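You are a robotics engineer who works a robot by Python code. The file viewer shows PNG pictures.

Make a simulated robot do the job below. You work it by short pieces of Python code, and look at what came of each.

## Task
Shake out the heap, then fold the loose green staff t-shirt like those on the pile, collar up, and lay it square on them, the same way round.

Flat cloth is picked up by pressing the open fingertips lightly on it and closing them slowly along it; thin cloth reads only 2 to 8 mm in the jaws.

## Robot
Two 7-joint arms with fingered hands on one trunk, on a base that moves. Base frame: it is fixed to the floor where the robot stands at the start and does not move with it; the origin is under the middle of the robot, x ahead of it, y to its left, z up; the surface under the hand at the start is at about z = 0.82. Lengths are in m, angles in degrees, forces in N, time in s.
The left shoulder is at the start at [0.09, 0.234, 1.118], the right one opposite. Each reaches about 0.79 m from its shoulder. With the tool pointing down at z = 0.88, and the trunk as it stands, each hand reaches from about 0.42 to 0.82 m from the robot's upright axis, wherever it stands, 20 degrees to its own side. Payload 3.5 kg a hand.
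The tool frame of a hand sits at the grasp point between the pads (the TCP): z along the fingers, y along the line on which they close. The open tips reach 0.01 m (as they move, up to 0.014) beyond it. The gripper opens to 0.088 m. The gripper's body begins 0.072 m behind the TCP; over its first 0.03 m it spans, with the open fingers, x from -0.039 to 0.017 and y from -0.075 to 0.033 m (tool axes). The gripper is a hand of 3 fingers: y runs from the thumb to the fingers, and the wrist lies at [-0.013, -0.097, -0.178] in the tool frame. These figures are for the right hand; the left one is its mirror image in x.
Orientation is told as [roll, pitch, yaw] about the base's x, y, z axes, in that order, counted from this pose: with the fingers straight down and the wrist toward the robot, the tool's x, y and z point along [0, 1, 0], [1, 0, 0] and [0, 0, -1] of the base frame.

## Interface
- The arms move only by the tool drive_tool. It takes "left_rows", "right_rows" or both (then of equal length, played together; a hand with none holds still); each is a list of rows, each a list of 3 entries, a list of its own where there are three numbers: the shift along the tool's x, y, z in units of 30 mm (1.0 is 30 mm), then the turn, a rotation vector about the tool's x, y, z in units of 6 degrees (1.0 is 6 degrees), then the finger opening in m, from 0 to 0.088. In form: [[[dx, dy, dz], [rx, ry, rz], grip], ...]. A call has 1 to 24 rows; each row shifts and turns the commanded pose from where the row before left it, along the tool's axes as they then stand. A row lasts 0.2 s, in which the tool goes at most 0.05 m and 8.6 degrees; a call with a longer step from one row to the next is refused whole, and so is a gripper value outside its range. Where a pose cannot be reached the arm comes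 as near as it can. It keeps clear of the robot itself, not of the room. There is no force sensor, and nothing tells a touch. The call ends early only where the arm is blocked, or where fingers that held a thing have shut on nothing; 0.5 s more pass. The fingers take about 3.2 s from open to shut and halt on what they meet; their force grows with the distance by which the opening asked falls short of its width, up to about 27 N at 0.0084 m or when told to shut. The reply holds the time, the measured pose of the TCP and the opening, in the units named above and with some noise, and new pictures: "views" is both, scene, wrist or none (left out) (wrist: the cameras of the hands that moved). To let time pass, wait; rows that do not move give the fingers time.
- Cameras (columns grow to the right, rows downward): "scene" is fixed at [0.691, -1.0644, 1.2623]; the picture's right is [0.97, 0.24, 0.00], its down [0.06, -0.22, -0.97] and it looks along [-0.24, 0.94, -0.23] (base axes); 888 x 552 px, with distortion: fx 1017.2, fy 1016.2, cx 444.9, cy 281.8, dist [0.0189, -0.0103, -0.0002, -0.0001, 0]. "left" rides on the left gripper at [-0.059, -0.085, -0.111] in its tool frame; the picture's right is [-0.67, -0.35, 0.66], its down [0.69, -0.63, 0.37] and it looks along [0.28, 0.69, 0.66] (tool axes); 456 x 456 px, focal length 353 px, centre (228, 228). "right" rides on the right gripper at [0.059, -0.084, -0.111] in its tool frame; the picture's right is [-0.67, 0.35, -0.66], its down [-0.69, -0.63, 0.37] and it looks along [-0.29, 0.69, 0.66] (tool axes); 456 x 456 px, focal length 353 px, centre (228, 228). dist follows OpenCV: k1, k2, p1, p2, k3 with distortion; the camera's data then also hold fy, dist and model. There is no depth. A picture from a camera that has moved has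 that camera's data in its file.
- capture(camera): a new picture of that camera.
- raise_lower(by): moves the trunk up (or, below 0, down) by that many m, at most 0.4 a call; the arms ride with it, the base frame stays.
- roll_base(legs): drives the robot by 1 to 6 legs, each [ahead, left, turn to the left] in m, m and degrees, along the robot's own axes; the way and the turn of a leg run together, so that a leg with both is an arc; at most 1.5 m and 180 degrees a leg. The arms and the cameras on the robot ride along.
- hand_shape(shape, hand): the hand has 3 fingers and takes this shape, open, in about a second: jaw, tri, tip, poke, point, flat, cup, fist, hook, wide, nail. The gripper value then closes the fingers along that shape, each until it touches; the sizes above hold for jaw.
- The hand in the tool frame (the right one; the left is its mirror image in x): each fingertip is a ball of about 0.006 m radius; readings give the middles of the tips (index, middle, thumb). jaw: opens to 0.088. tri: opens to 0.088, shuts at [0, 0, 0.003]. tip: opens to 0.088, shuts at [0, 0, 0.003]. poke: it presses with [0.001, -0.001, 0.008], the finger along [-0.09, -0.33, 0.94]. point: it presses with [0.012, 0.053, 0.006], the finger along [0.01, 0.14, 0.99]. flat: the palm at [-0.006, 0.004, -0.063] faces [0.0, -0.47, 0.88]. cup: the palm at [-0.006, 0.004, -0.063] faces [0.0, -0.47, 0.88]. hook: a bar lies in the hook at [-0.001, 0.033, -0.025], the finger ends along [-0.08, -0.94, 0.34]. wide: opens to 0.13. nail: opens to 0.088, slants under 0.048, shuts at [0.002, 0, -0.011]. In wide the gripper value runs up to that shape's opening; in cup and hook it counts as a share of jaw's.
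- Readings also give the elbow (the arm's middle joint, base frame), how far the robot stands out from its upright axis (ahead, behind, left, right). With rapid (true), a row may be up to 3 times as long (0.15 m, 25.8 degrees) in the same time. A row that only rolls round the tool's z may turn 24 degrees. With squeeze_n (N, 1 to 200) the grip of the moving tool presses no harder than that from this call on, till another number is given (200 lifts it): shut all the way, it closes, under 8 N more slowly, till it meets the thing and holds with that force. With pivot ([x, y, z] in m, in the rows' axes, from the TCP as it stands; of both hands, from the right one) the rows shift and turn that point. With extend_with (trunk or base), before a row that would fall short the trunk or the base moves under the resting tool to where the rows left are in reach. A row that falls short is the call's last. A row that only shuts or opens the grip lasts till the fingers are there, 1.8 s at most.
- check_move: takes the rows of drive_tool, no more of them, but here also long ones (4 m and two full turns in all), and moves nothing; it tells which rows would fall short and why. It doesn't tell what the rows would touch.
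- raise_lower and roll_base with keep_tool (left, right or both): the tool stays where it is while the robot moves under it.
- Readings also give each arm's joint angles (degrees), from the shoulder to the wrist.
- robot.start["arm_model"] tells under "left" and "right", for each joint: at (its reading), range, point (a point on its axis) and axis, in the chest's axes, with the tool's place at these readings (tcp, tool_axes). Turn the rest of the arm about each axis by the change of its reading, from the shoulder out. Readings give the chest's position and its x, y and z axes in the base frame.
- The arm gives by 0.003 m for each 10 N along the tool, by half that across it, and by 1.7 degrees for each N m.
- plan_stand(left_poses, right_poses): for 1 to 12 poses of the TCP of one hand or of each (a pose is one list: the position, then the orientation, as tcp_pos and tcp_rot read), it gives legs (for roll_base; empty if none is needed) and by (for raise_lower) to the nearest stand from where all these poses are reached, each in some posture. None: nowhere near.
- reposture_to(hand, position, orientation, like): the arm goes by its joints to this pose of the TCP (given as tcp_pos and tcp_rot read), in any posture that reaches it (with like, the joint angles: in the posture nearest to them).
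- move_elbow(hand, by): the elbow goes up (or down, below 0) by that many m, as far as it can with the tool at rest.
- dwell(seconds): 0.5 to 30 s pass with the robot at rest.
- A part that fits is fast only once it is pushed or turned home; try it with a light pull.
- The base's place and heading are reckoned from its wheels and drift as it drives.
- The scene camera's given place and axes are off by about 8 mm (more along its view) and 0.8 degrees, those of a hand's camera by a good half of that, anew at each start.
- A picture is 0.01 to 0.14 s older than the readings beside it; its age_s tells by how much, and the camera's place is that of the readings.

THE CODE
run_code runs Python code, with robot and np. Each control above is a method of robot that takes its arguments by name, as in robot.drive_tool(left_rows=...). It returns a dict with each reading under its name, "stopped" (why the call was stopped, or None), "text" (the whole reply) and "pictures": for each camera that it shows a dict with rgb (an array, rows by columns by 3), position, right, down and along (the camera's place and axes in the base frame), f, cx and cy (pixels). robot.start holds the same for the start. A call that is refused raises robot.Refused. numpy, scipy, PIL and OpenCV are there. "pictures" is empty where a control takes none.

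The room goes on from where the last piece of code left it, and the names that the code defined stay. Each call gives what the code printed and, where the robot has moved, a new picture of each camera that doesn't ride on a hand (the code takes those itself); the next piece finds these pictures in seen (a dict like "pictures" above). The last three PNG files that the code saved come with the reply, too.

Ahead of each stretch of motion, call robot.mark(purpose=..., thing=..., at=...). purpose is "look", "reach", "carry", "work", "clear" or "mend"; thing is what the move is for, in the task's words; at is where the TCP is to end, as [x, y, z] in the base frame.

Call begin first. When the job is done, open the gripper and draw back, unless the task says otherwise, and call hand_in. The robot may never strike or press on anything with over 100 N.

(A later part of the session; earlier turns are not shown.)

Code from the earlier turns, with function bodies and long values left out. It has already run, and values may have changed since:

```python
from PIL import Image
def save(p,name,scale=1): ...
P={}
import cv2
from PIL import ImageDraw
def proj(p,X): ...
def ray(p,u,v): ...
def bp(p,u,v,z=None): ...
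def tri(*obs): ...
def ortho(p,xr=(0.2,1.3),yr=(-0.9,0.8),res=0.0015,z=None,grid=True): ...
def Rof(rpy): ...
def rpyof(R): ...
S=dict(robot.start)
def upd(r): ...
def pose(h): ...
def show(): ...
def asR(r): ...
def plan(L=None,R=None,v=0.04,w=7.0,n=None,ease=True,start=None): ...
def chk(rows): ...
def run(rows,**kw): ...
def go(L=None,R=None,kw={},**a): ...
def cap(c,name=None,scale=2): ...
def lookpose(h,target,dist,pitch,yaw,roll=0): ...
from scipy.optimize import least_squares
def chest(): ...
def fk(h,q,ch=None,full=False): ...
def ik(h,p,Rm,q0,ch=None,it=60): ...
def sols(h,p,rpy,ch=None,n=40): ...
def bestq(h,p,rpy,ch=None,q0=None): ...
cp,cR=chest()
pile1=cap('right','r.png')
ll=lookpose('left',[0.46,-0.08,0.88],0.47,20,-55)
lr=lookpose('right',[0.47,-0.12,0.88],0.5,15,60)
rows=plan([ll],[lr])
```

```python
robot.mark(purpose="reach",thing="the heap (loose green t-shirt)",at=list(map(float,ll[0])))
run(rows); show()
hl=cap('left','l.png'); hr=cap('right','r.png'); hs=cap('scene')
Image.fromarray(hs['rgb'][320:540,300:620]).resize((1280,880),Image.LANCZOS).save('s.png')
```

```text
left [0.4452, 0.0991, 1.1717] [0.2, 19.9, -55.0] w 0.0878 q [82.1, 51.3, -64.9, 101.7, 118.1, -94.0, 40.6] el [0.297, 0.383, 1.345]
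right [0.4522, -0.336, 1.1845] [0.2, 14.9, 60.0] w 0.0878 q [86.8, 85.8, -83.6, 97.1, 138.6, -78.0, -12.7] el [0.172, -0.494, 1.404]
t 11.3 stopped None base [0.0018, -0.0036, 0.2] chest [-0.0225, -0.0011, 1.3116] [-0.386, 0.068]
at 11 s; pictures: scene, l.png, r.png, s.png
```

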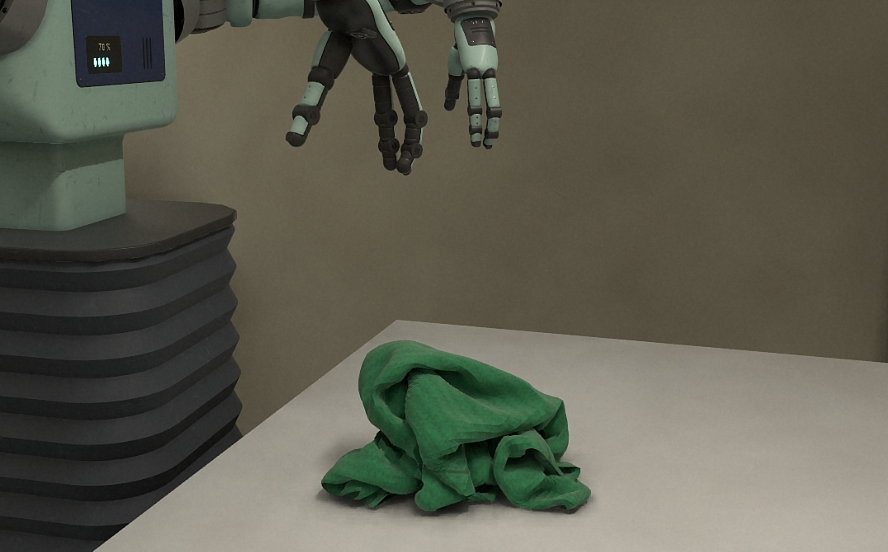

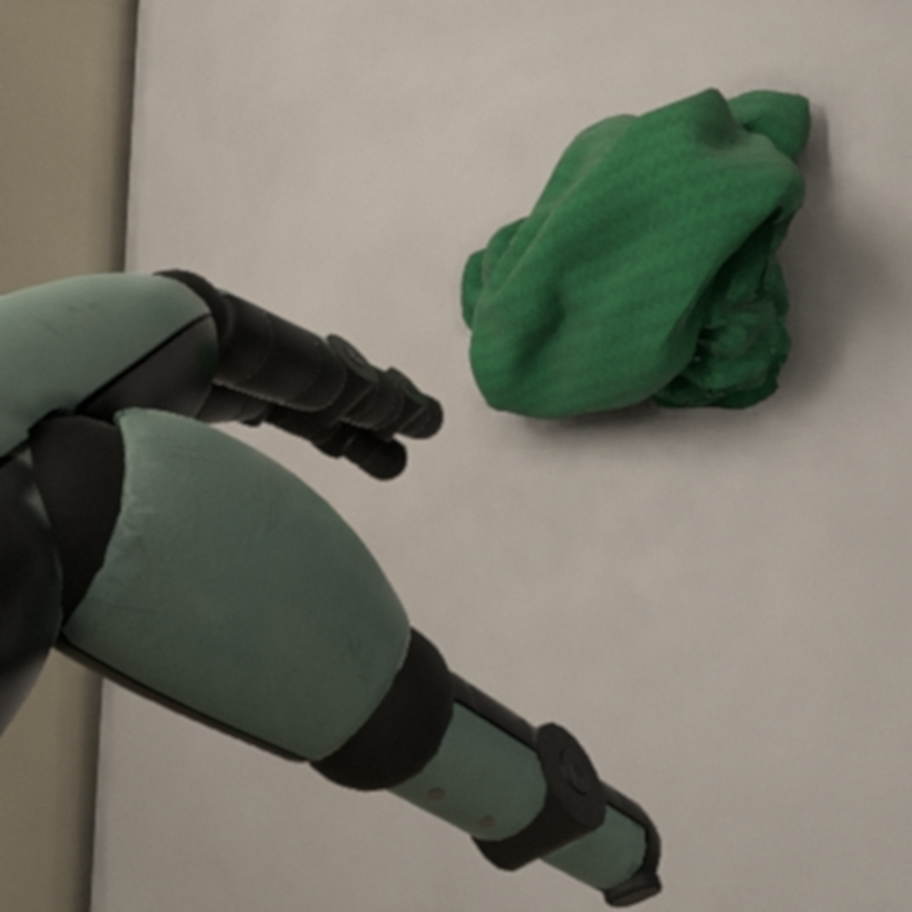

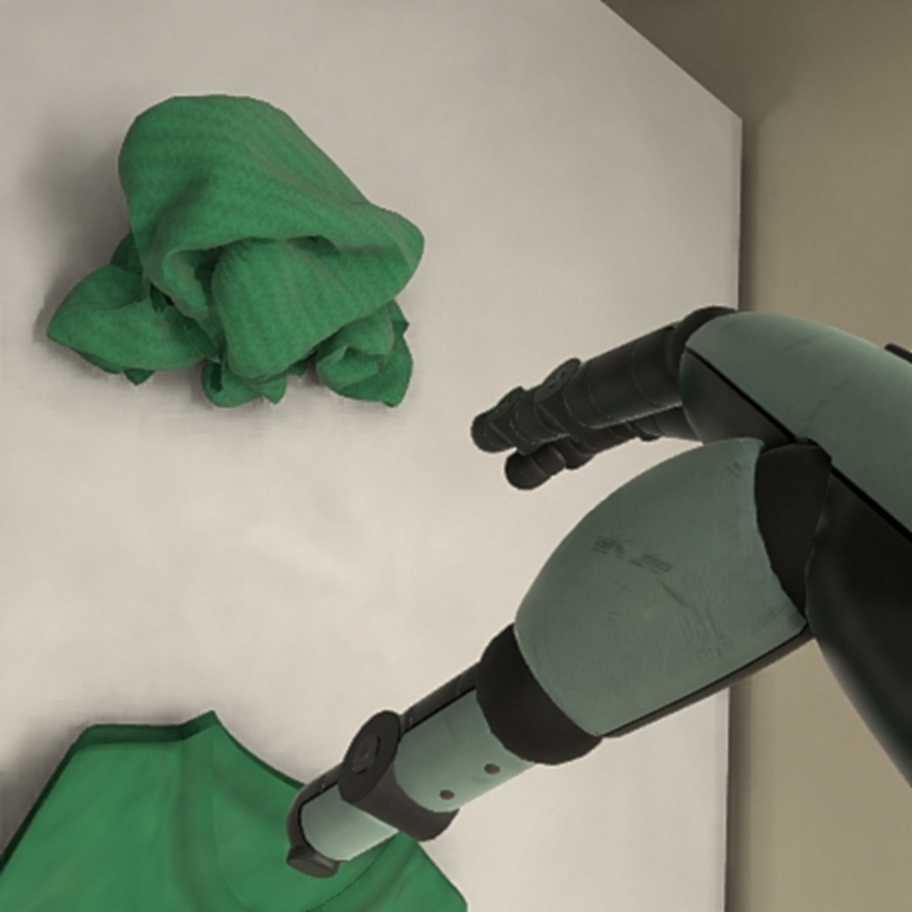

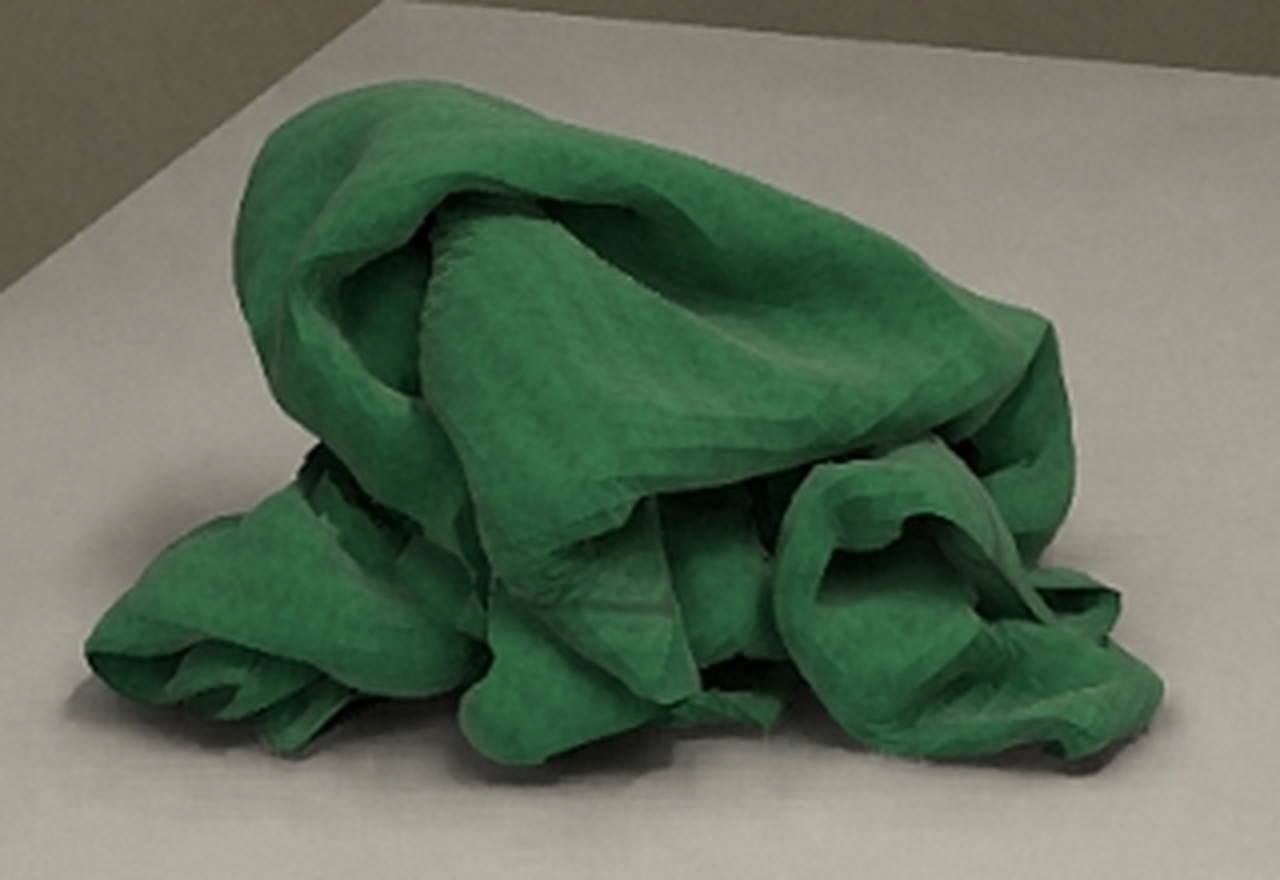

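```python
def capn(c,n=6):
    ps=[cap(c) for _ in range(n)]; p=dict(ps[-1]); p['rgb']=np.mean([np.asarray(x['rgb'],float) for x in ps],0); P[c]=p; return p
def enh(p,box=None,scale=3,name=None,gamma=0.8,grid=0):
    a=np.asarray(p['rgb'],float)
    if box is None: box=(0,0,a.shape[1],a.shape[0])
    a=a[box[1]:box[3],box[0]:box[2]]
    a=cv2.resize(a,None,fx=scale,fy=scale,interpolation=cv2.INTER_CUBIC)
    a=a+0.9*(a-cv2.GaussianBlur(a,(0,0),scale*2.0))
    a=np.clip(a/190,0,1)**gamma*255
    im=Image.fromarray(a.astype(np.uint8))
    if grid:
        d=ImageDraw.Draw(im,'RGBA')
        for u in range(int(np.ceil(box[0]/grid)*grid),box[2],grid):
            d.line([((u-box[0])*scale,0),((u-box[0])*scale,im.height)],fill=(255,255,0,45)); d.text(((u-box[0])*scale+2,2),str(u),fill=(255,255,0))
        for v in range(int(np.ceil(box[1]/grid)*grid),box[3],grid):
            d.line([(0,(v-box[1])*scale),(im.width,(v-box[1])*scale)],fill=(255,255,0,45)); d.text((2,(v-box[1])*scale+2),str(v),fill=(255,255,0))
    if name: im.save(name)
    return im
hl=capn('left');hr=capn('right');hs=capn('scene')
enh(hl,(220,30,420,230),5,'l.png',grid=20);enh(hr,(15,30,225,220),5,'r.png',grid=20);enh(hs,(310,330,600,525),4,'s.png',grid=20)
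print('lip',tri((hs,417,376),(hr,120,120)))
print('right corner',tri((hs,562,400),(hr,211,120)))
print('left tip',tri((hs,322,484),(hr,24,168),(hl,404,49)))
print('table corner',tri((hr,371,60),(pile1,385,129)) )
```

```text
lip (array([ 0.437, -0.133,  0.939]), [0.006933370142452497, 0.006933370142452689])
right corner (array([ 0.571, -0.051,  0.897]), [0.006771528958738723, 0.006771528958738753])
left tip (array([ 0.358, -0.189,  0.84 ]), [0.01039347677491233, 0.008564449074160521, 0.0035050873241286493])
table corner (array([ 0.321, -0.445,  1.402]), [0.04164913080729062, 0.041649130807290324])
at 11 s; pictures: l.png, r.png, s.png
```

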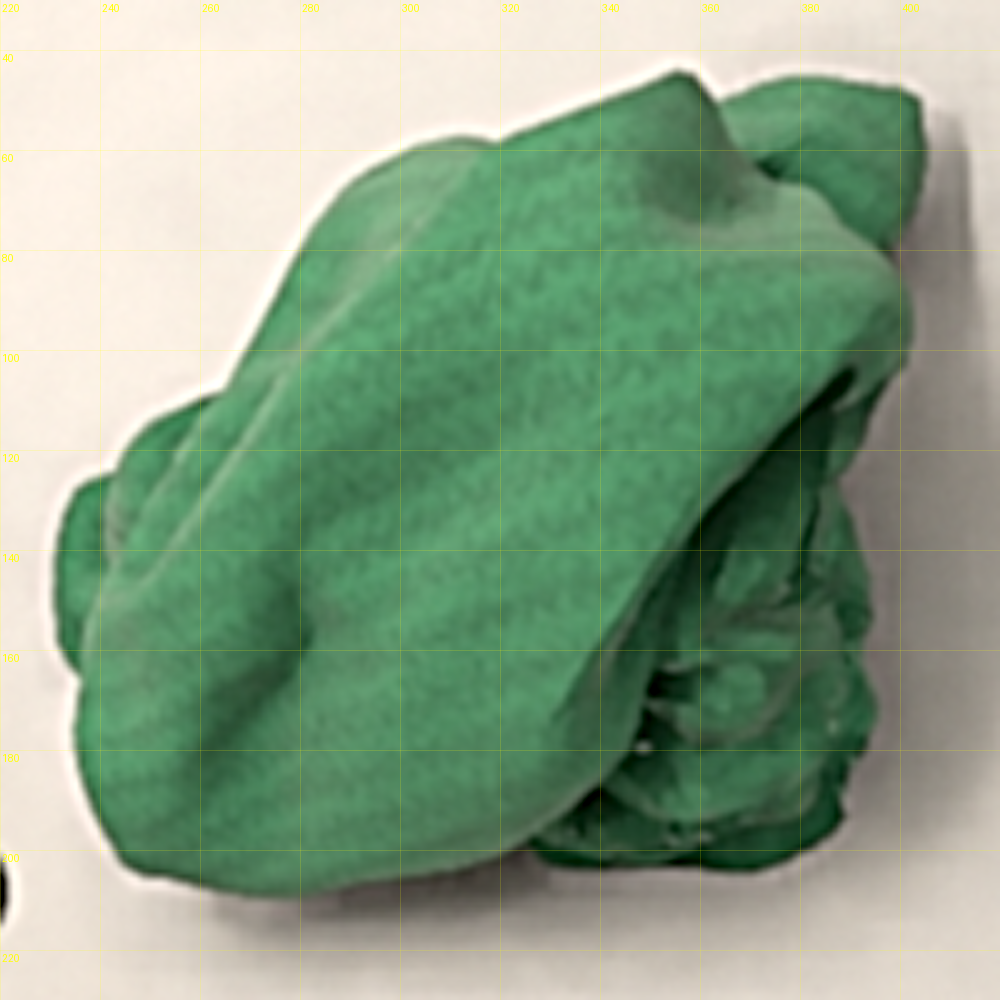

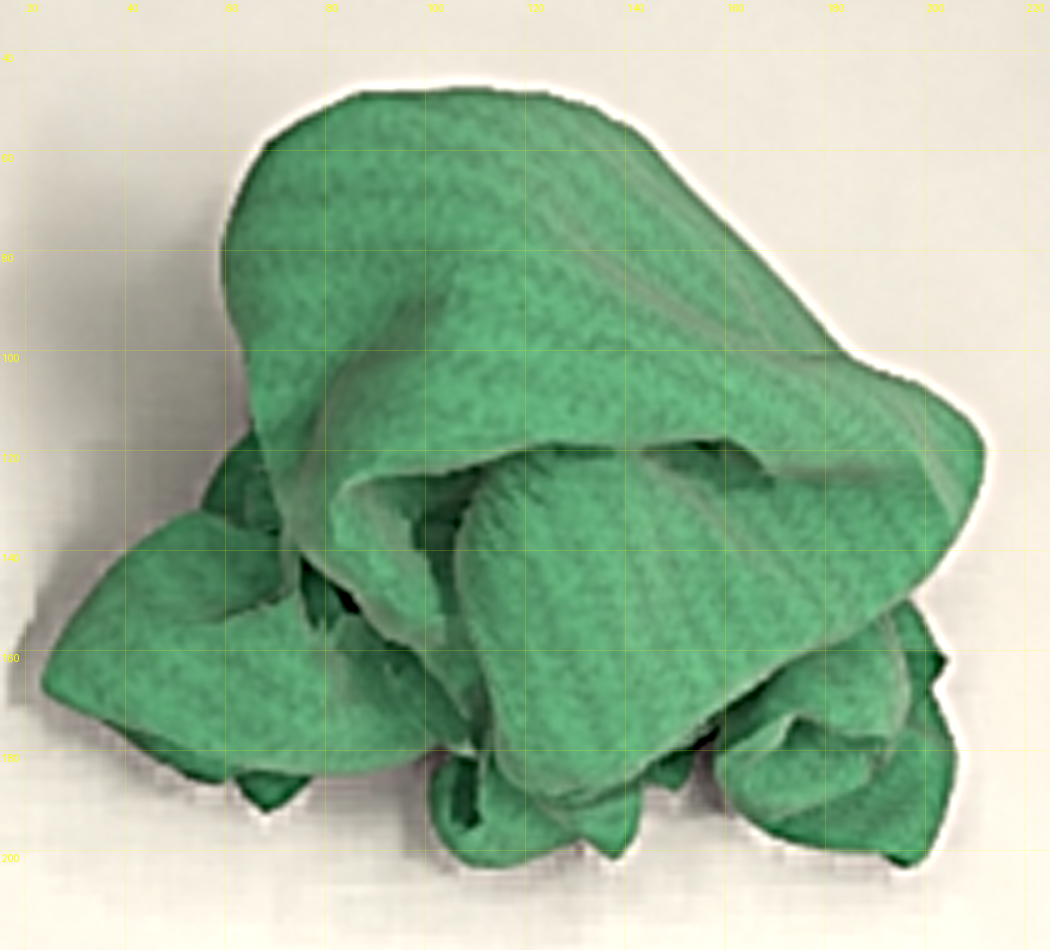

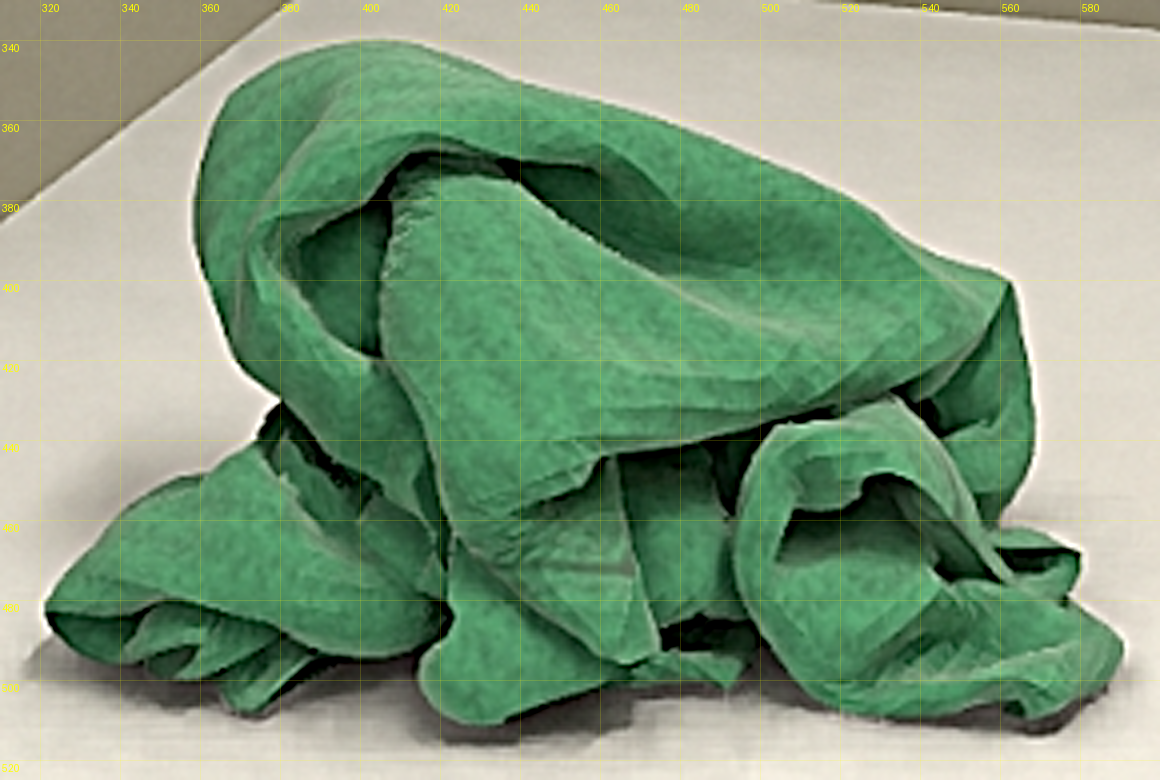

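```python
def tips(h,s=None):
    s=s or S; p=np.array(s[h+'_tcp_pos']);Rm=Rof(s[h+'_tcp_rot']); return p+np.array(s[h+'_fingertips'])@Rm.T
def patches(p,pts,r=16,sc=8):
    out=[]
    a=np.pad(np.asarray(p['rgb'],float),((r+5,r+5),(r+5,r+5),(0,0)),mode='edge')
    for X in pts:
        u,v=proj(p,X); ui,vi=int(round(u)),int(round(v))
        c=a[vi+5:vi+2*r+5,ui+5:ui+2*r+5]; c=np.clip(c/150,0,1)**0.7*255
        im=Image.fromarray(cv2.resize(c,None,fx=sc,fy=sc,interpolation=cv2.INTER_CUBIC).clip(0,255).astype(np.uint8)); d=ImageDraw.Draw(im)
        cu,cv_=(u-ui+r)*sc,(v-vi+r)*sc; rad=0.006*p['f']/((X-p['position'])@p['along'])*sc
        d.ellipse([cu-rad,cv_-rad,cu+rad,cv_+rad],outline=(255,0,0)); d.text((2,2),'%.0f,%.0f'%(u,v),fill=(255,255,0)); out.append(np.array(im))
    return np.hstack(out)
s0=robot.start['pictures']['scene']
A=patches(s0,np.r_[tips('right',robot.start),tips('left',robot.start)],sc=7); B=patches(hs,np.r_[tips('right'),tips('left')],sc=7)
C=np.hstack([patches(hr,tips('right'),28,4),patches(hl,tips('left'),28,4)])
Image.fromarray(np.vstack([A,B,C])).save('s.png')
```

```text
at 11 s; pictures: s.png
```

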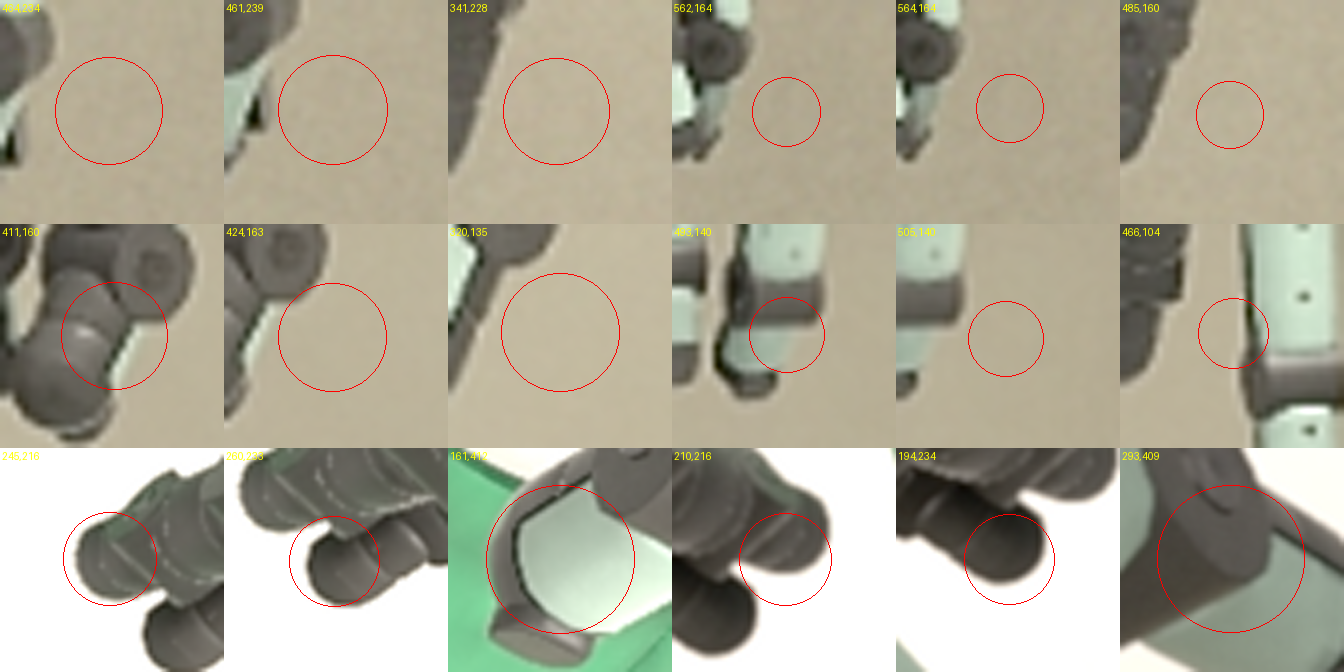

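```python
from scipy.ndimage import map_coordinates,gaussian_filter
l0=np.array(Image.open('left0.png')); 
def raw(p,c): q=dict(p); q['cam']=c; return q
# the start pictures of the hand cameras (saved at 2x)
def mk(c,fn,pos,ri,do,al): return dict(rgb=np.array(Image.open(fn).resize((456,456),Image.LANCZOS)),position=np.array(pos),right=np.array(ri),down=np.array(do),along=np.array(al),f=353.3,cx=228.,cy=228.,cam=c)
L0=mk('left','left0.png',[0.3937,0.1339,1.2256],[-0.3451,-0.6713,-0.656],[-0.6309,0.6835,-0.3673],[0.6949,0.2871,-0.6593])
Rr0=mk('right','right0.png',[0.383,-0.2499,1.2277],[0.3524,-0.6678,0.6557],[-0.6283,-0.6881,-0.3632],[0.6936,-0.2839,-0.662])
HL,HR,HS,PI=raw(hl,'left'),raw(hr,'right'),raw(hs,'scene'),raw(pile1,'right')
CAL={c:np.zeros(6) for c in('left','right','scene')}
def fix(p,cal=None):
    x=(cal or CAL)[p['cam']]; M=np.array([p['right'],p['down'],p['along']]).T; q=dict(p)
    q['position']=p['position']+M@x[:3]; M=M@cv2.Rodrigues(np.array(x[3:]))[0]; q['right'],q['down'],q['along']=M.T; return q
def edgepts(p,a,b,n=5):
    g=gaussian_filter(np.asarray(p['rgb'],float).mean(2),0.7); a=np.array(a,float);b=np.array(b,float); t=(b-a)/np.linalg.norm(b-a); nn=np.array([-t[1],t[0]]); out=[]
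    for s in np.linspace(0.08,0.92,n):
        c=a+s*(b-a); o=np.arange(-4,4.01,0.25); prof=np.mean([map_coordinates(g,[(c[1]+k*t[1]+o*nn[1]),(c[0]+k*t[0]+o*nn[0])],order=1,mode='nearest') for k in range(-3,4)],0)
        out.append(c+o[np.argmax(np.abs(np.gradient(prof)))]*nn+0.5)
    return out
E=[]
for p,e,a,b,s in[(HS,'near',(397,320),(250,432),1),(HS,'near',(250,432),(93,552),1),(HS,'left',(397,320),(888,362),1),
 (L0,'far',(640,0),(341,332),2),(L0,'left',(330,460),(345,515),2),(L0,'left',(437,820),(460,911),2),
 (Rr0,'far',(262,0),(560,368),2),(Rr0,'right',(831,702),(829,911),2),(PI,'far',(650,0),(773,257),2),(PI,'right',(773,257),(738,310),2),(PI,'right',(490,793),(443,911),2),(PI,'near',(0,682),(288,820),2),
 (HL,'far',(137,0),(124,270),2),(HL,'far',(100,680),(90,911),2),(HR,'left',(601,0),(742,119),2),(HR,'far',(742,119),(738,310),2),(HR,'far',(728,690),(724,911),2)]:
    for q in edgepts(p,np.array(a)/s,np.array(b)/s,3): E.append((p,e,q))
K=[]
for X,uv in zip(np.r_[tips('right',robot.start),tips('left',robot.start)],[(441,239),(438,243),(318,231),(546,165),(547,165),(467,162)]): K.append((HS,X,uv,2))
for X,uv in zip(np.r_[tips('right'),tips('left')],[(389,164),(403,167),(296,138),(476,142),(488,142),(450,105)]): K.append((HS,X,uv,1.5))
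for X,uv in zip(tips('right'),[(247,216),(263,234),(161,414)]): K.append((HR,X,uv,3))
for X,uv in zip(tips('left'),[(210,208),(192,229),(312,430)]): K.append((HL,X,uv,3))
F=[[(HS,322,482),(HR,24,167),(HL,404,49)],[(HS,465,495),(HR,138,201)],[(HS,371,508),(HR,68,192)],[(HS,568,509),(HR,197,203)],[(HS,580,468),(HR,204,162)],[(HS,590,492),(Rr0,5,170)]][:5]
def resid(x):
    cal={'left':x[0:6],'right':x[6:12],'scene':x[12:18]}; th,dn,df,dl,dr,z=x[18:24]
    ex=np.array([np.cos(th),np.sin(th),0]);ey=np.array([-np.sin(th),np.cos(th),0]); r=[]
    for p,e,q in E:
        pf=fix(p,cal); o,d=ray(pf,*q)
        a,t={'near':(ex*dn,ey),'far':(ex*df,ey),'left':(ey*dl,ex),'right':(ey*dr,ex)}[e]; a=a+[0,0,z]
        n=np.cross(a-o,t); n/=np.linalg.norm(n); r.append(n@d*p['f']/1.0)
    for p,X,uv,sg in K: r+=list((proj(fix(p,cal),X)-uv)/sg)
    for f in F:
        ob=[(fix(p,cal),u,v) for p,u,v in f]; X,_=tri(*ob)
        for p,u,v in ob: r+=list((proj(p,X)-(u,v))/1.5)
    for c,(a,b) in{'left':(0.004,0.007),'right':(0.004,0.007),'scene':(0.008,0.012)}.items(): r+=list(cal[c][:3]/a)+list(cal[c][3:]/b)
    r.append((z-0.82)/0.01); return np.array(r)
sol=least_squares(resid,np.r_[np.zeros(18),-0.05,0.2,1.07,0.46,-1.05,0.82],loss='soft_l1',x_scale=0.01); x=sol.x
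CAL={'left':x[0:6],'right':x[6:12],'scene':x[12:18]}
for c in CAL: print(c,CAL[c][:3]*1000,np.degrees(CAL[c][3:]))
print(np.degrees(x[18]),x[19:]); print(np.round(sol.fun,1))
for f in F: print(tri(*[(fix(p),u,v) for p,u,v in f]))
```

```text
left [-2.342  1.709 16.358] [-0.354  0.474  0.313]
right [-2.341 -0.662  0.024] [-0.075  0.589  0.192]
scene [11.234 -6.001  3.337] [-0.181  0.462 -0.276]
-3.3238445930684475 [ 0.224  1.065  0.489 -1.025  0.818]
[ 0.5  0.3  0.1  0.1 -0.2 -0.3  0.1 -0.3 -0.7  0.3  0.5  0.3 -0.2 -0.1  0.2  0.1  0.2  0.2 -0.2 -0.4 -0.5 -0.4 -1.1 -1.1  0.1  0.1  0.1 -1.6 -1.4 -1.7 28.5
 35.5 38.4  0.2 -0.1 -0.5 -0.5 -0.4 -0.4  0.   0.3  0.2 -0.2 -0.1 -0.1  1.   0.7  0.5 -0.4 -0.5 -0.5  0.1 -0.4 -0.   0.1 -0.1  0.2 -0.1  0.5  0.4  0.2  0.6
 -0.1  0.1 -0.3 -1.1 -0.  -0.1  0.1 -0.1 -0.1 -0.5  0.3 -0.3 -0.1 -0.5  0.2 -0.9  0.   1.4 -0.   0.2  0.3  0.3 -0.  -0.8 -0.4  0.5 -0.2  0.1  0.4  0.7 -0.2
 -0.   0.  -0.   0.   0.8 -0.2 -0.7  0.1  1.4 -0.9 -1.   0.3 -0.2  0.2  0.1 -0.  -0.6  0.4  4.1 -0.9  1.2  0.8 -0.6 -0.2  0.  -0.2  1.5  0.5  1.4 -0.8  0.4
 -0.3  0.7 -0.4 -0.2]
(array([ 0.367, -0.179,  0.838]), [0.0009071213756104242, 0.0007197243948706838, 0.0011705876858872516])
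(array([ 0.511, -0.181,  0.842]), [7.501940489099685e-05, 7.501940489105523e-05])
(array([ 0.421, -0.19 ,  0.822]), [0.0013489152955695125, 0.001348915295569603])
(array([ 0.609, -0.152,  0.827]), [0.002555327150728011, 0.0025553271507279818])
(array([ 0.61 , -0.081,  0.837]), [0.0003283283596046341, 0.00032832835960433456])
at 11 s; pictures: none, as the robot has not moved
```

```python
E=[e for i,e in enumerate(E) if i not in(30,31,32)]
sol=least_squares(resid,x,loss='soft_l1',x_scale=0.01); x=sol.x
CAL={'left':x[0:6],'right':x[6:12],'scene':x[12:18]}
for c in CAL: print(c,CAL[c][:3]*1000,np.degrees(CAL[c][3:]))
print(np.degrees(x[18]),x[19:]); print(np.abs(sol.fun).max())
for f in F: print(tri(*[(fix(p),u,v) for p,u,v in f]))
def cap(c,name=None,scale=2):
    r=robot.capture(camera=c); upd({k:v for k,v in r.items() if k!='stopped'}); p=raw(r['pictures'][c],c); q=fix(p); q['raw']=p; P[c]=q
    if name: save(q,name,scale)
    return q
hl,hr,hs,pile1,r0=fix(HL),fix(HR),fix(HS),fix(PI),fix(Rr0)
print('bulge',tri((hs,437,462),(hr,124,189)),'lip',tri((hs,417,372),(hr,120,121)))
print('logo',tri((r0,282,437),(pile1,152,132)))
print('collar pt',tri((r0,131,378.5),(hr,107,356)), tri((r0,115,373),(hr,107,356)))
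ims=[np.array(ortho(p,xr=(0.25,0.8),yr=(-0.9,-0.3),res=0.001,z=0.85)) for p in(r0,pile1,hr)]
Image.fromarray(np.hstack(ims)).save('o.png')
```

```text
left [-2.673  1.554 16.373] [-0.395  0.651  0.285]
right [-1.358  0.037  0.991] [ 0.067  0.337 -0.02 ]
scene [10.993 -5.594  2.731] [-0.162  0.468 -0.232]
-3.4057013798889675 [ 0.224  1.06   0.488 -1.01   0.819]
4.093293421233837
(array([ 0.366, -0.18 ,  0.838]), [0.0003604524483034386, 0.0006220283764526976, 0.0009467713786641946])
(array([ 0.511, -0.181,  0.841]), [0.0003581312917072185, 0.0003581312917071812])
(array([ 0.421, -0.19 ,  0.822]), [0.0009133361467516378, 0.0009133361467517053])
(array([ 0.608, -0.151,  0.826]), [0.0020032565833421763, 0.0020032565833421343])
(array([ 0.609, -0.08 ,  0.836]), [0.0010642521392594266, 0.0010642521392594496])
bulge (array([ 0.482, -0.181,  0.871]), [0.001445470039840286, 0.0014454700398402317]) lip (array([ 0.447, -0.129,  0.941]), [0.002887254383968002, 0.0028872543839679496])
logo (array([ 0.554, -0.614,  0.872]), [0.0025506477547446262, 0.0025506477547444454])
collar pt (array([ 0.497, -0.386,  0.884]), [0.0008905305018771041, 0.0008905305018770296]) (array([ 0.514, -0.391,  0.821]), [0.000259310860806111, 0.0002593108608062684])
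at 11 s; pictures: o.png
```

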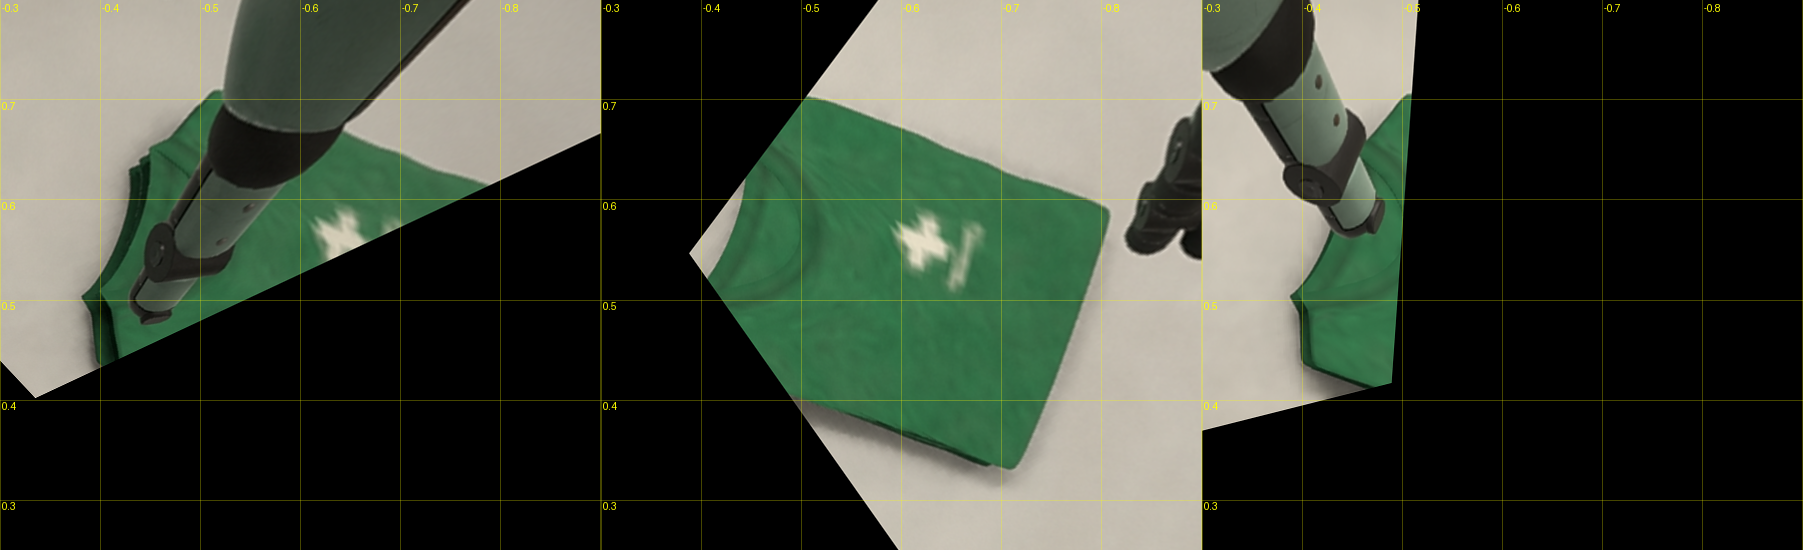

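```python
g=np.array([0.502,-0.172,0.862]); o=[45,0,0]; Rm=Rof(o); pre=g-0.07*Rm[:,2]
print(bestq('right',g,o),bestq('right',pre,o))
rows=plan(None,[(pre,o,0.06)]); r=chk(rows)
if 'every row' in r['text']:
    robot.mark(purpose="reach",thing="hem corner of the loose green t-shirt",at=g.tolist())
    run(rows); show(); p=capn('right',3); enh(p,None,2.2,'r.png',grid=40); print(proj(p,g),proj(p,[0.511,-0.181,0.841]))
```

```text
(63, array([ 27.,  40., -47.,  71., 101., -22.,  12.]), array([ 0.165, -0.405,  1.103])) (66, array([ 20.,  43., -30.,  78.,  97., -37.,  19.]), array([ 0.137, -0.426,  1.103]))
13 rows: every row is in reach
right fingertips at the last pose, as now bent (base frame): [[0.551, -0.216, 0.914], [0.552, -0.225, 0.903], [0.452, -0.221, 0.911]]
left [0.4451, 0.0993, 1.1717] [0.2, 19.9, -55.0] w 0.0878 q [81.8, 51.3, -65.0, 101.7, 117.8, -93.8, 40.5] el [0.297, 0.383, 1.346]
right [0.5014, -0.2211, 0.9115] [45.0, 0.1, 0.1] w 0.0619 q [38.4, 57.4, -69.1, 79.8, 140.9, -11.0, -13.0] el [0.186, -0.46, 1.188]
t 14.4 stopped None base [0.0018, -0.0036, 0.2] chest [-0.0229, -0.0008, 1.3138] [-0.386, 0.068]
[138.891 324.867] [165.933 336.755]
at 14 s; pictures: scene, r.png
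```

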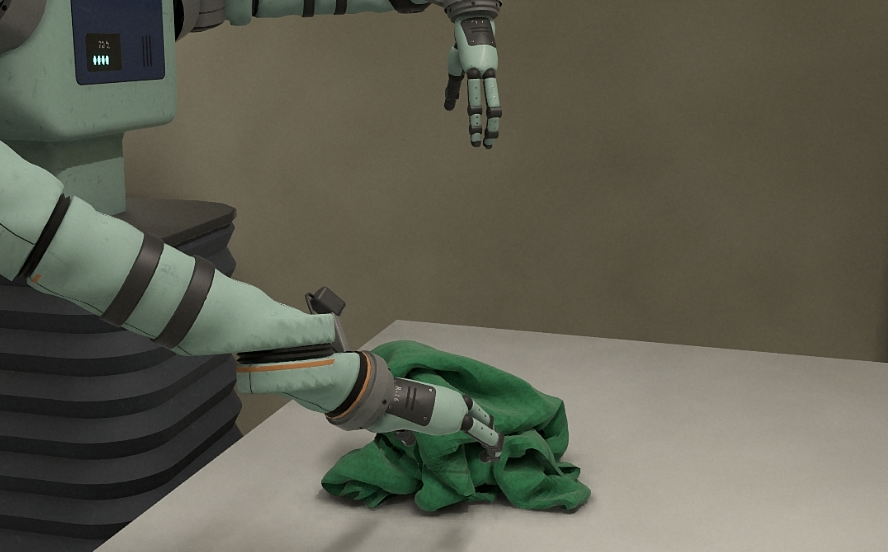

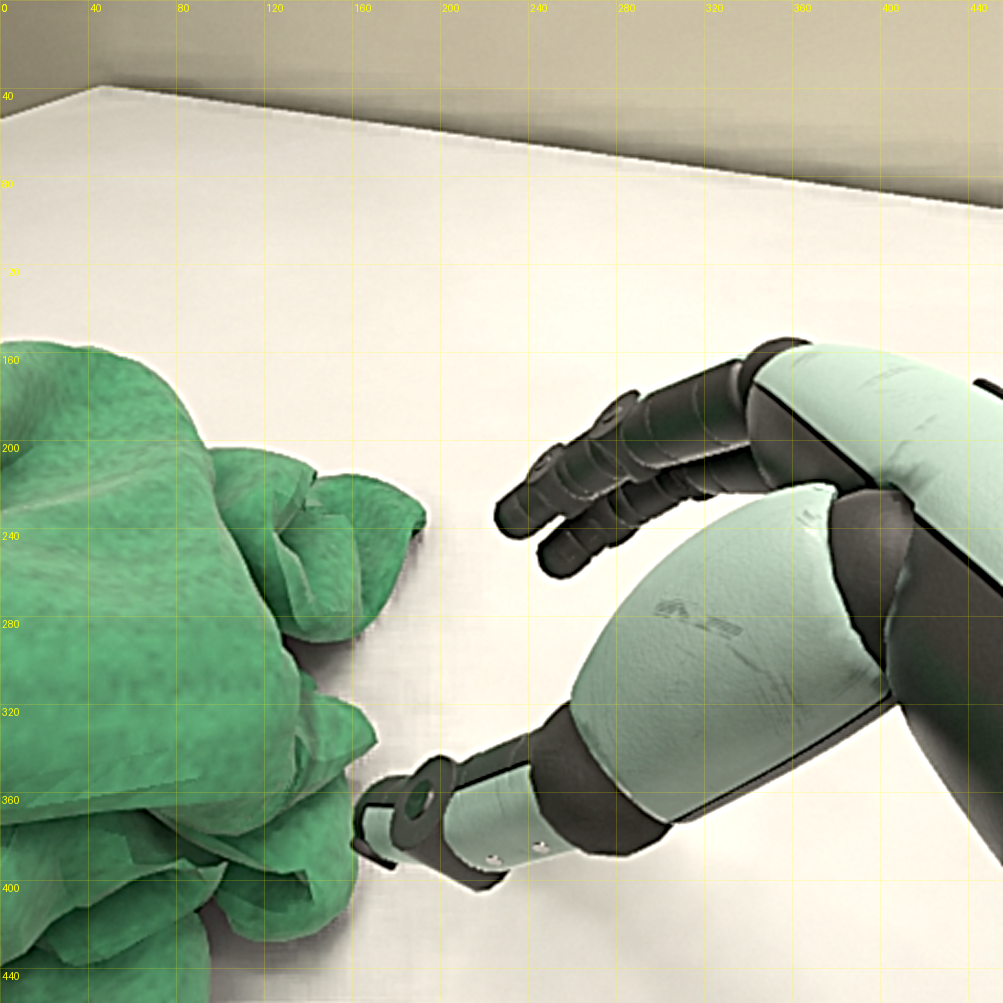

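```python
g=np.array([0.500,-0.169,0.859])
go(None,[(g,o,0.06)],v=0.03)
def grip(**h):
    rows={k+'_rows':[[[0,0,0],[0,0,0],v]] for k,v in h.items()}; return run(rows)
grip(right=0.0); show()
if S['right_gripper_width']>0.012: grip(right=0.0); show()
p=capn('right',3); enh(p,None,2.2,'r.png',grid=40)
for z in(1.5,1.65,1.8):
  for o2 in([45,-30,0],[45,-60,0],[0,-80,30],[70,-45,0],[90,-30,0],[90,-45,0]):
    print(z,o2,bestq('right',[0.52,-0.08,z],o2))
```

```text
left [0.4452, 0.0995, 1.1717] [0.2, 19.9, -55.0] w 0.0878 q [81.8, 51.2, -65.0, 101.7, 117.8, -93.8, 40.5] el [0.297, 0.383, 1.346]
right [0.5004, -0.1688, 0.8592] [44.9, 0.0, 0.2] w 0.0 q [36.4, 45.7, -68.8, 71.5, 136.5, -7.7, -15.8] el [0.197, -0.4181, 1.144]
t 18.4 stopped None base [0.0018, -0.0036, 0.2] chest [-0.0228, -0.0006, 1.3138] [-0.386, 0.068]
1.5 [45, -30, 0] (41, array([ 80.,  55., -28., 103.,  84., -72.,  89.]), array([ 0.281, -0.407,  1.362]))
1.5 [45, -60, 0] (31, array([ 67.,  54., -26., 113.,  45., -45.,  82.]), array([ 0.27 , -0.422,  1.303]))
1.5 [0, -80, 30] (26, array([ 57.,  35., -15., 118.,  24., -49.,  57.]), array([ 0.287, -0.36 ,  1.218]))
1.5 [70, -45, 0] (41, array([ 63.,  51., -20., 103.,  82., -33.,  60.]), array([ 0.272, -0.416,  1.28 ]))
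1.5 [90, -30, 0] (46, array([ 65.,  56., -30.,  98., 114., -17.,  47.]), array([ 0.263, -0.43 ,  1.296]))
1.5 [90, -45, 0] (50, array([ 57.,  29.,  -2.,  94., 108., -43.,  32.]), array([ 0.291, -0.335,  1.204]))
1.65 [45, -30, 0] (66, array([104.,  48., -26.,  74.,  96., -85.,  80.]), array([ 0.287, -0.342,  1.462]))
1.65 [45, -60, 0] (51, array([ 90.,  51., -24.,  93.,  68., -55.,  69.]), array([ 0.291, -0.378,  1.402]))
1.65 [0, -80, 30] (43, array([ 83.,  41., -16., 101.,  41., -55.,  56.]), array([ 0.313, -0.348,  1.352]))
1.65 [70, -45, 0] (61, array([ 86.,  47., -17.,  83.,  94., -49.,  60.]), array([ 0.301, -0.368,  1.38 ]))
1.65 [90, -30, 0] (61, array([ 82.,  38.,  -7.,  80., 100., -52.,  70.]), array([ 0.317, -0.34 ,  1.345]))
1.65 [90, -45, 0] (56, array([ 80.,  33.,  -2.,  78., 106., -49.,  45.]), array([ 0.324, -0.319,  1.327]))
1.8 [45, -30, 0] None
1.8 [45, -60, 0] (52, array([117.,  40., -20.,  54.,  81., -63.,  46.]), array([ 0.273, -0.289,  1.515]))
1.8 [0, -80, 30] (61, array([109.,  39., -19.,  69.,  57., -52.,  39.]), array([ 0.293, -0.298,  1.479]))
1.8 [70, -45, 0] (37, array([122.,  44., -38.,  39., 124., -54.,  39.]), array([ 0.257, -0.299,  1.532]))
1.8 [90, -30, 0] (36, array([114.,  37., -13.,  38., 113., -61.,  57.]), array([ 0.283, -0.281,  1.503]))
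1.8 [90, -45, 0] (35, array([112.,  34.,  -6.,  37., 118., -57.,  34.]), array([ 0.292, -0.273,  1.49 ]))
at 19 s; pictures: scene, r.png
```

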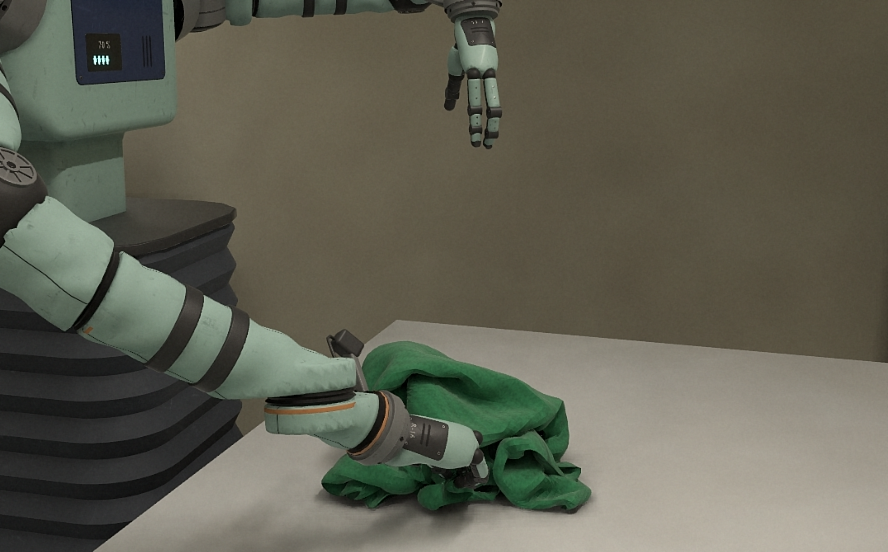

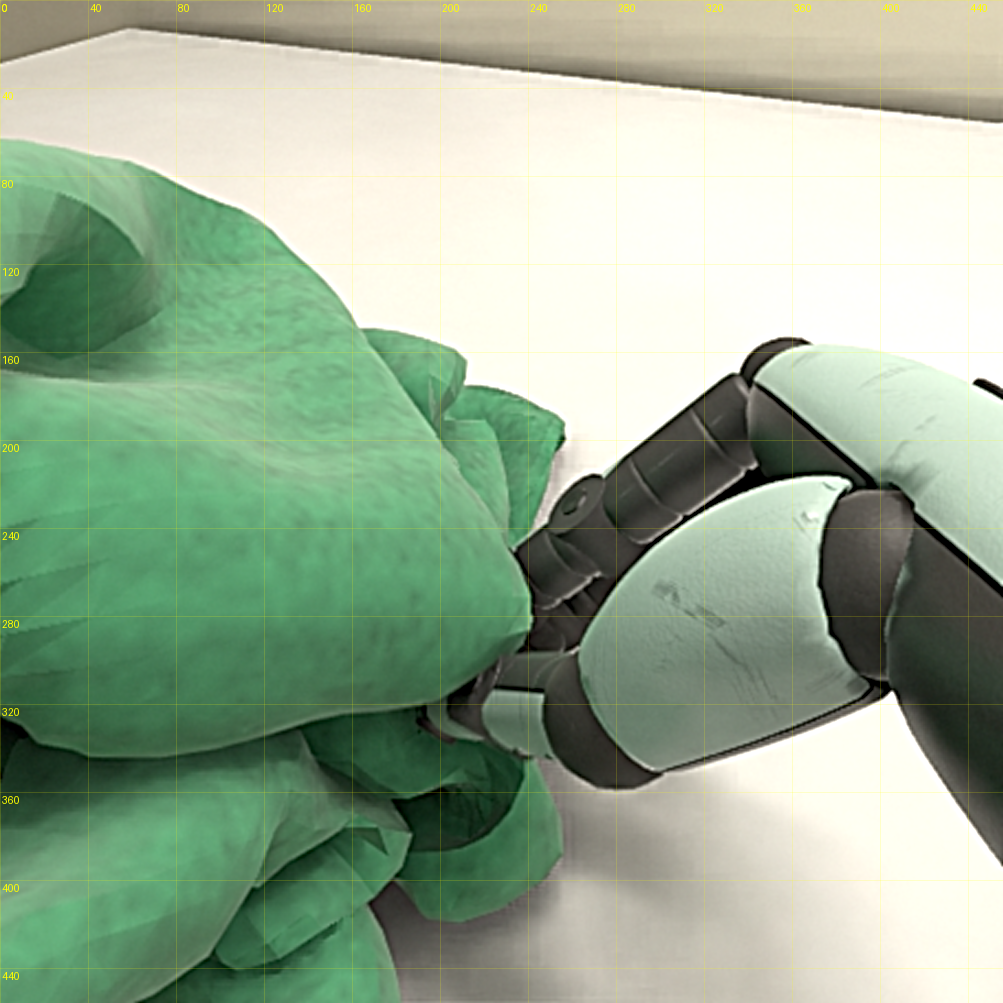

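```python
robot.mark(purpose="work",thing="the heap (lift it to shake it out)",at=[0.52,-0.1,1.8])
go([([0.44,0.2,1.2],[0,10,-55],None)],[([0.505,-0.16,1.06],[45,-10,0],0.0)],v=0.035); show()
p=capn('right',2); enh(p,None,2,'r.png',grid=40)
```

```text
left [0.4383, 0.2005, 1.2018] [0.0, 10.0, -55.1] w 0.0878 q [70.8, 72.0, -53.1, 110.4, 121.8, -85.6, 24.0] el [0.221, 0.473, 1.347]
right [0.5046, -0.1598, 1.0598] [45.2, -9.8, -0.1] w 0.0 q [70.2, 70.0, -97.5, 107.3, 144.7, 16.5, -13.3] el [0.224, -0.471, 1.319]
t 21.8 stopped None base [0.0018, -0.0036, 0.2] chest [-0.0229, -0.0, 1.3127] [-0.386, 0.068]
at 23 s; pictures: scene, r.png
```

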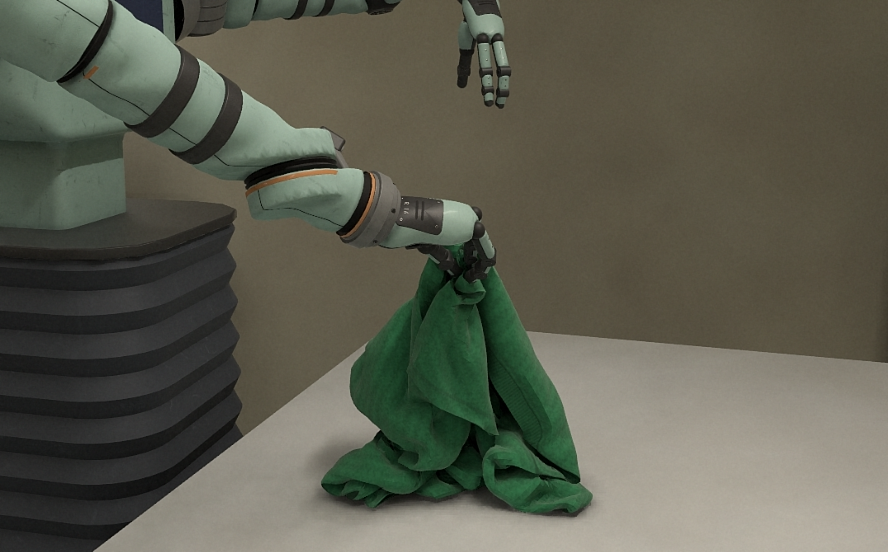

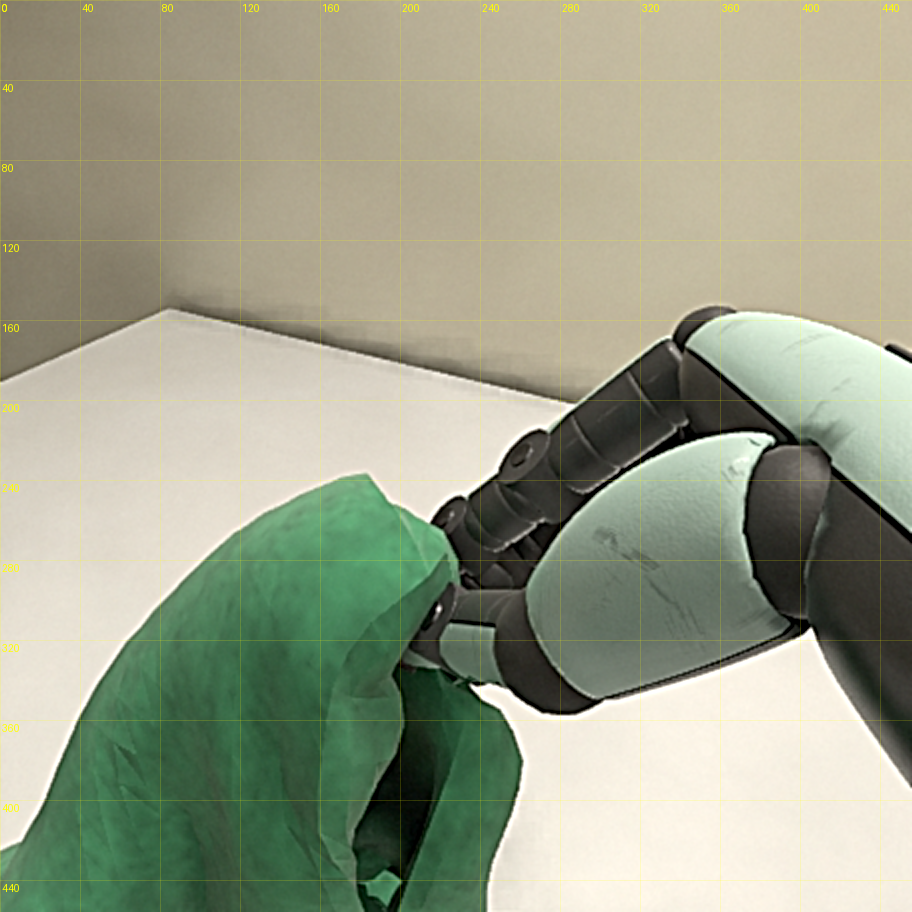

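```python
print(lookpose('left',[0.52,-0.1,1.35],0.6,-45,-70))
for pt,yw in[(-45,-70),(-45,-50),(-35,-60)]:
    q=lookpose('left',[0.52,-0.1,1.35],0.6,pt,yw); print(q,bestq('left',*q))
ll=lookpose('left',[0.52,-0.1,1.35],0.6,-40,-60)
rows=plan([([0.42,0.26,1.25],[0,-15,-58]),ll],[([0.52,-0.13,1.42],[55,-25,0],0.0),([0.52,-0.1,1.78],[65,-40,0],0.0)],v=0.04); r=chk(rows)
```

```text
(array([0.455, 0.366, 1.333]), [0, -45, -70])
(array([0.455, 0.366, 1.333]), [0, -45, -70]) (4, array([  36.,   60.,   15.,   77.,  160., -107.,  -16.]), array([0.176, 0.486, 1.225]))
(array([0.3  , 0.316, 1.333]), [0, -45, -50]) (14, array([ -2.,  55.,  50., 130., 141., -81.,   5.]), array([0.02 , 0.5  , 1.157]))
(array([0.377, 0.344, 1.413]), [0, -35, -60]) (11, array([  33.,   71.,   26.,   99.,  153., -103.,    9.]), array([0.137, 0.516, 1.265]))
20 rows: every row is in reach
left fingertips at the last pose, as now bent (base frame): [[0.39, 0.311, 1.403], [0.403, 0.317, 1.403], [0.356, 0.38, 1.34]]
right fingertips at the last pose, as now bent (base frame): [[0.516, -0.095, 1.784], [0.525, -0.1, 1.775], [0.509, -0.097, 1.772]]
at 24 s; pictures: scene
```

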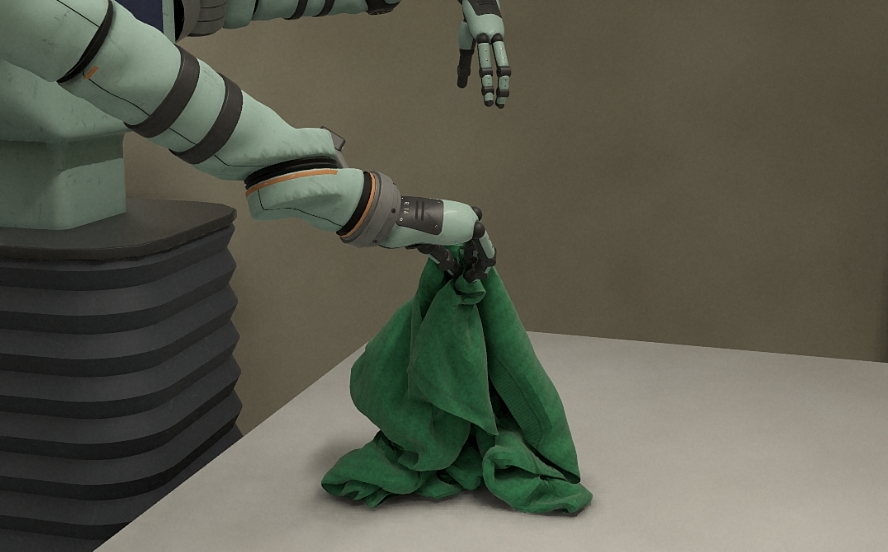

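```python
ll=lookpose('left',[0.52,-0.1,1.3],0.6,-35,-60)
rows=plan([([0.42,0.26,1.25],[0,-15,-58]),ll],[([0.52,-0.13,1.40],[55,-25,0],0.0),([0.52,-0.1,1.70],[65,-40,0],0.0)],v=0.04)
run(rows); show()
p=capn('left',3); enh(p,None,2.2,'l.png',grid=40); s=capn('scene',3); enh(s,(250,0,700,552),2,'s.png',grid=50)
```

```text
left [0.3773, 0.3446, 1.3626] [0.1, -35.2, -59.9] w 0.0878 q [7.9, 83.3, 26.3, 103.3, 160.5, -79.2, -17.4] el [0.057, 0.54, 1.295]
right [0.5177, -0.0976, 1.7005] [64.7, -40.3, 0.1] w 0.0 q [124.4, 67.7, -77.8, 72.9, 142.3, -29.4, 39.1] el [0.206, -0.399, 1.524]
t 28.5 stopped None base [0.0018, -0.0036, 0.2] chest [-0.0237, 0.0011, 1.313] [-0.386, 0.068]
at 31 s; pictures: scene, l.png, s.png
```

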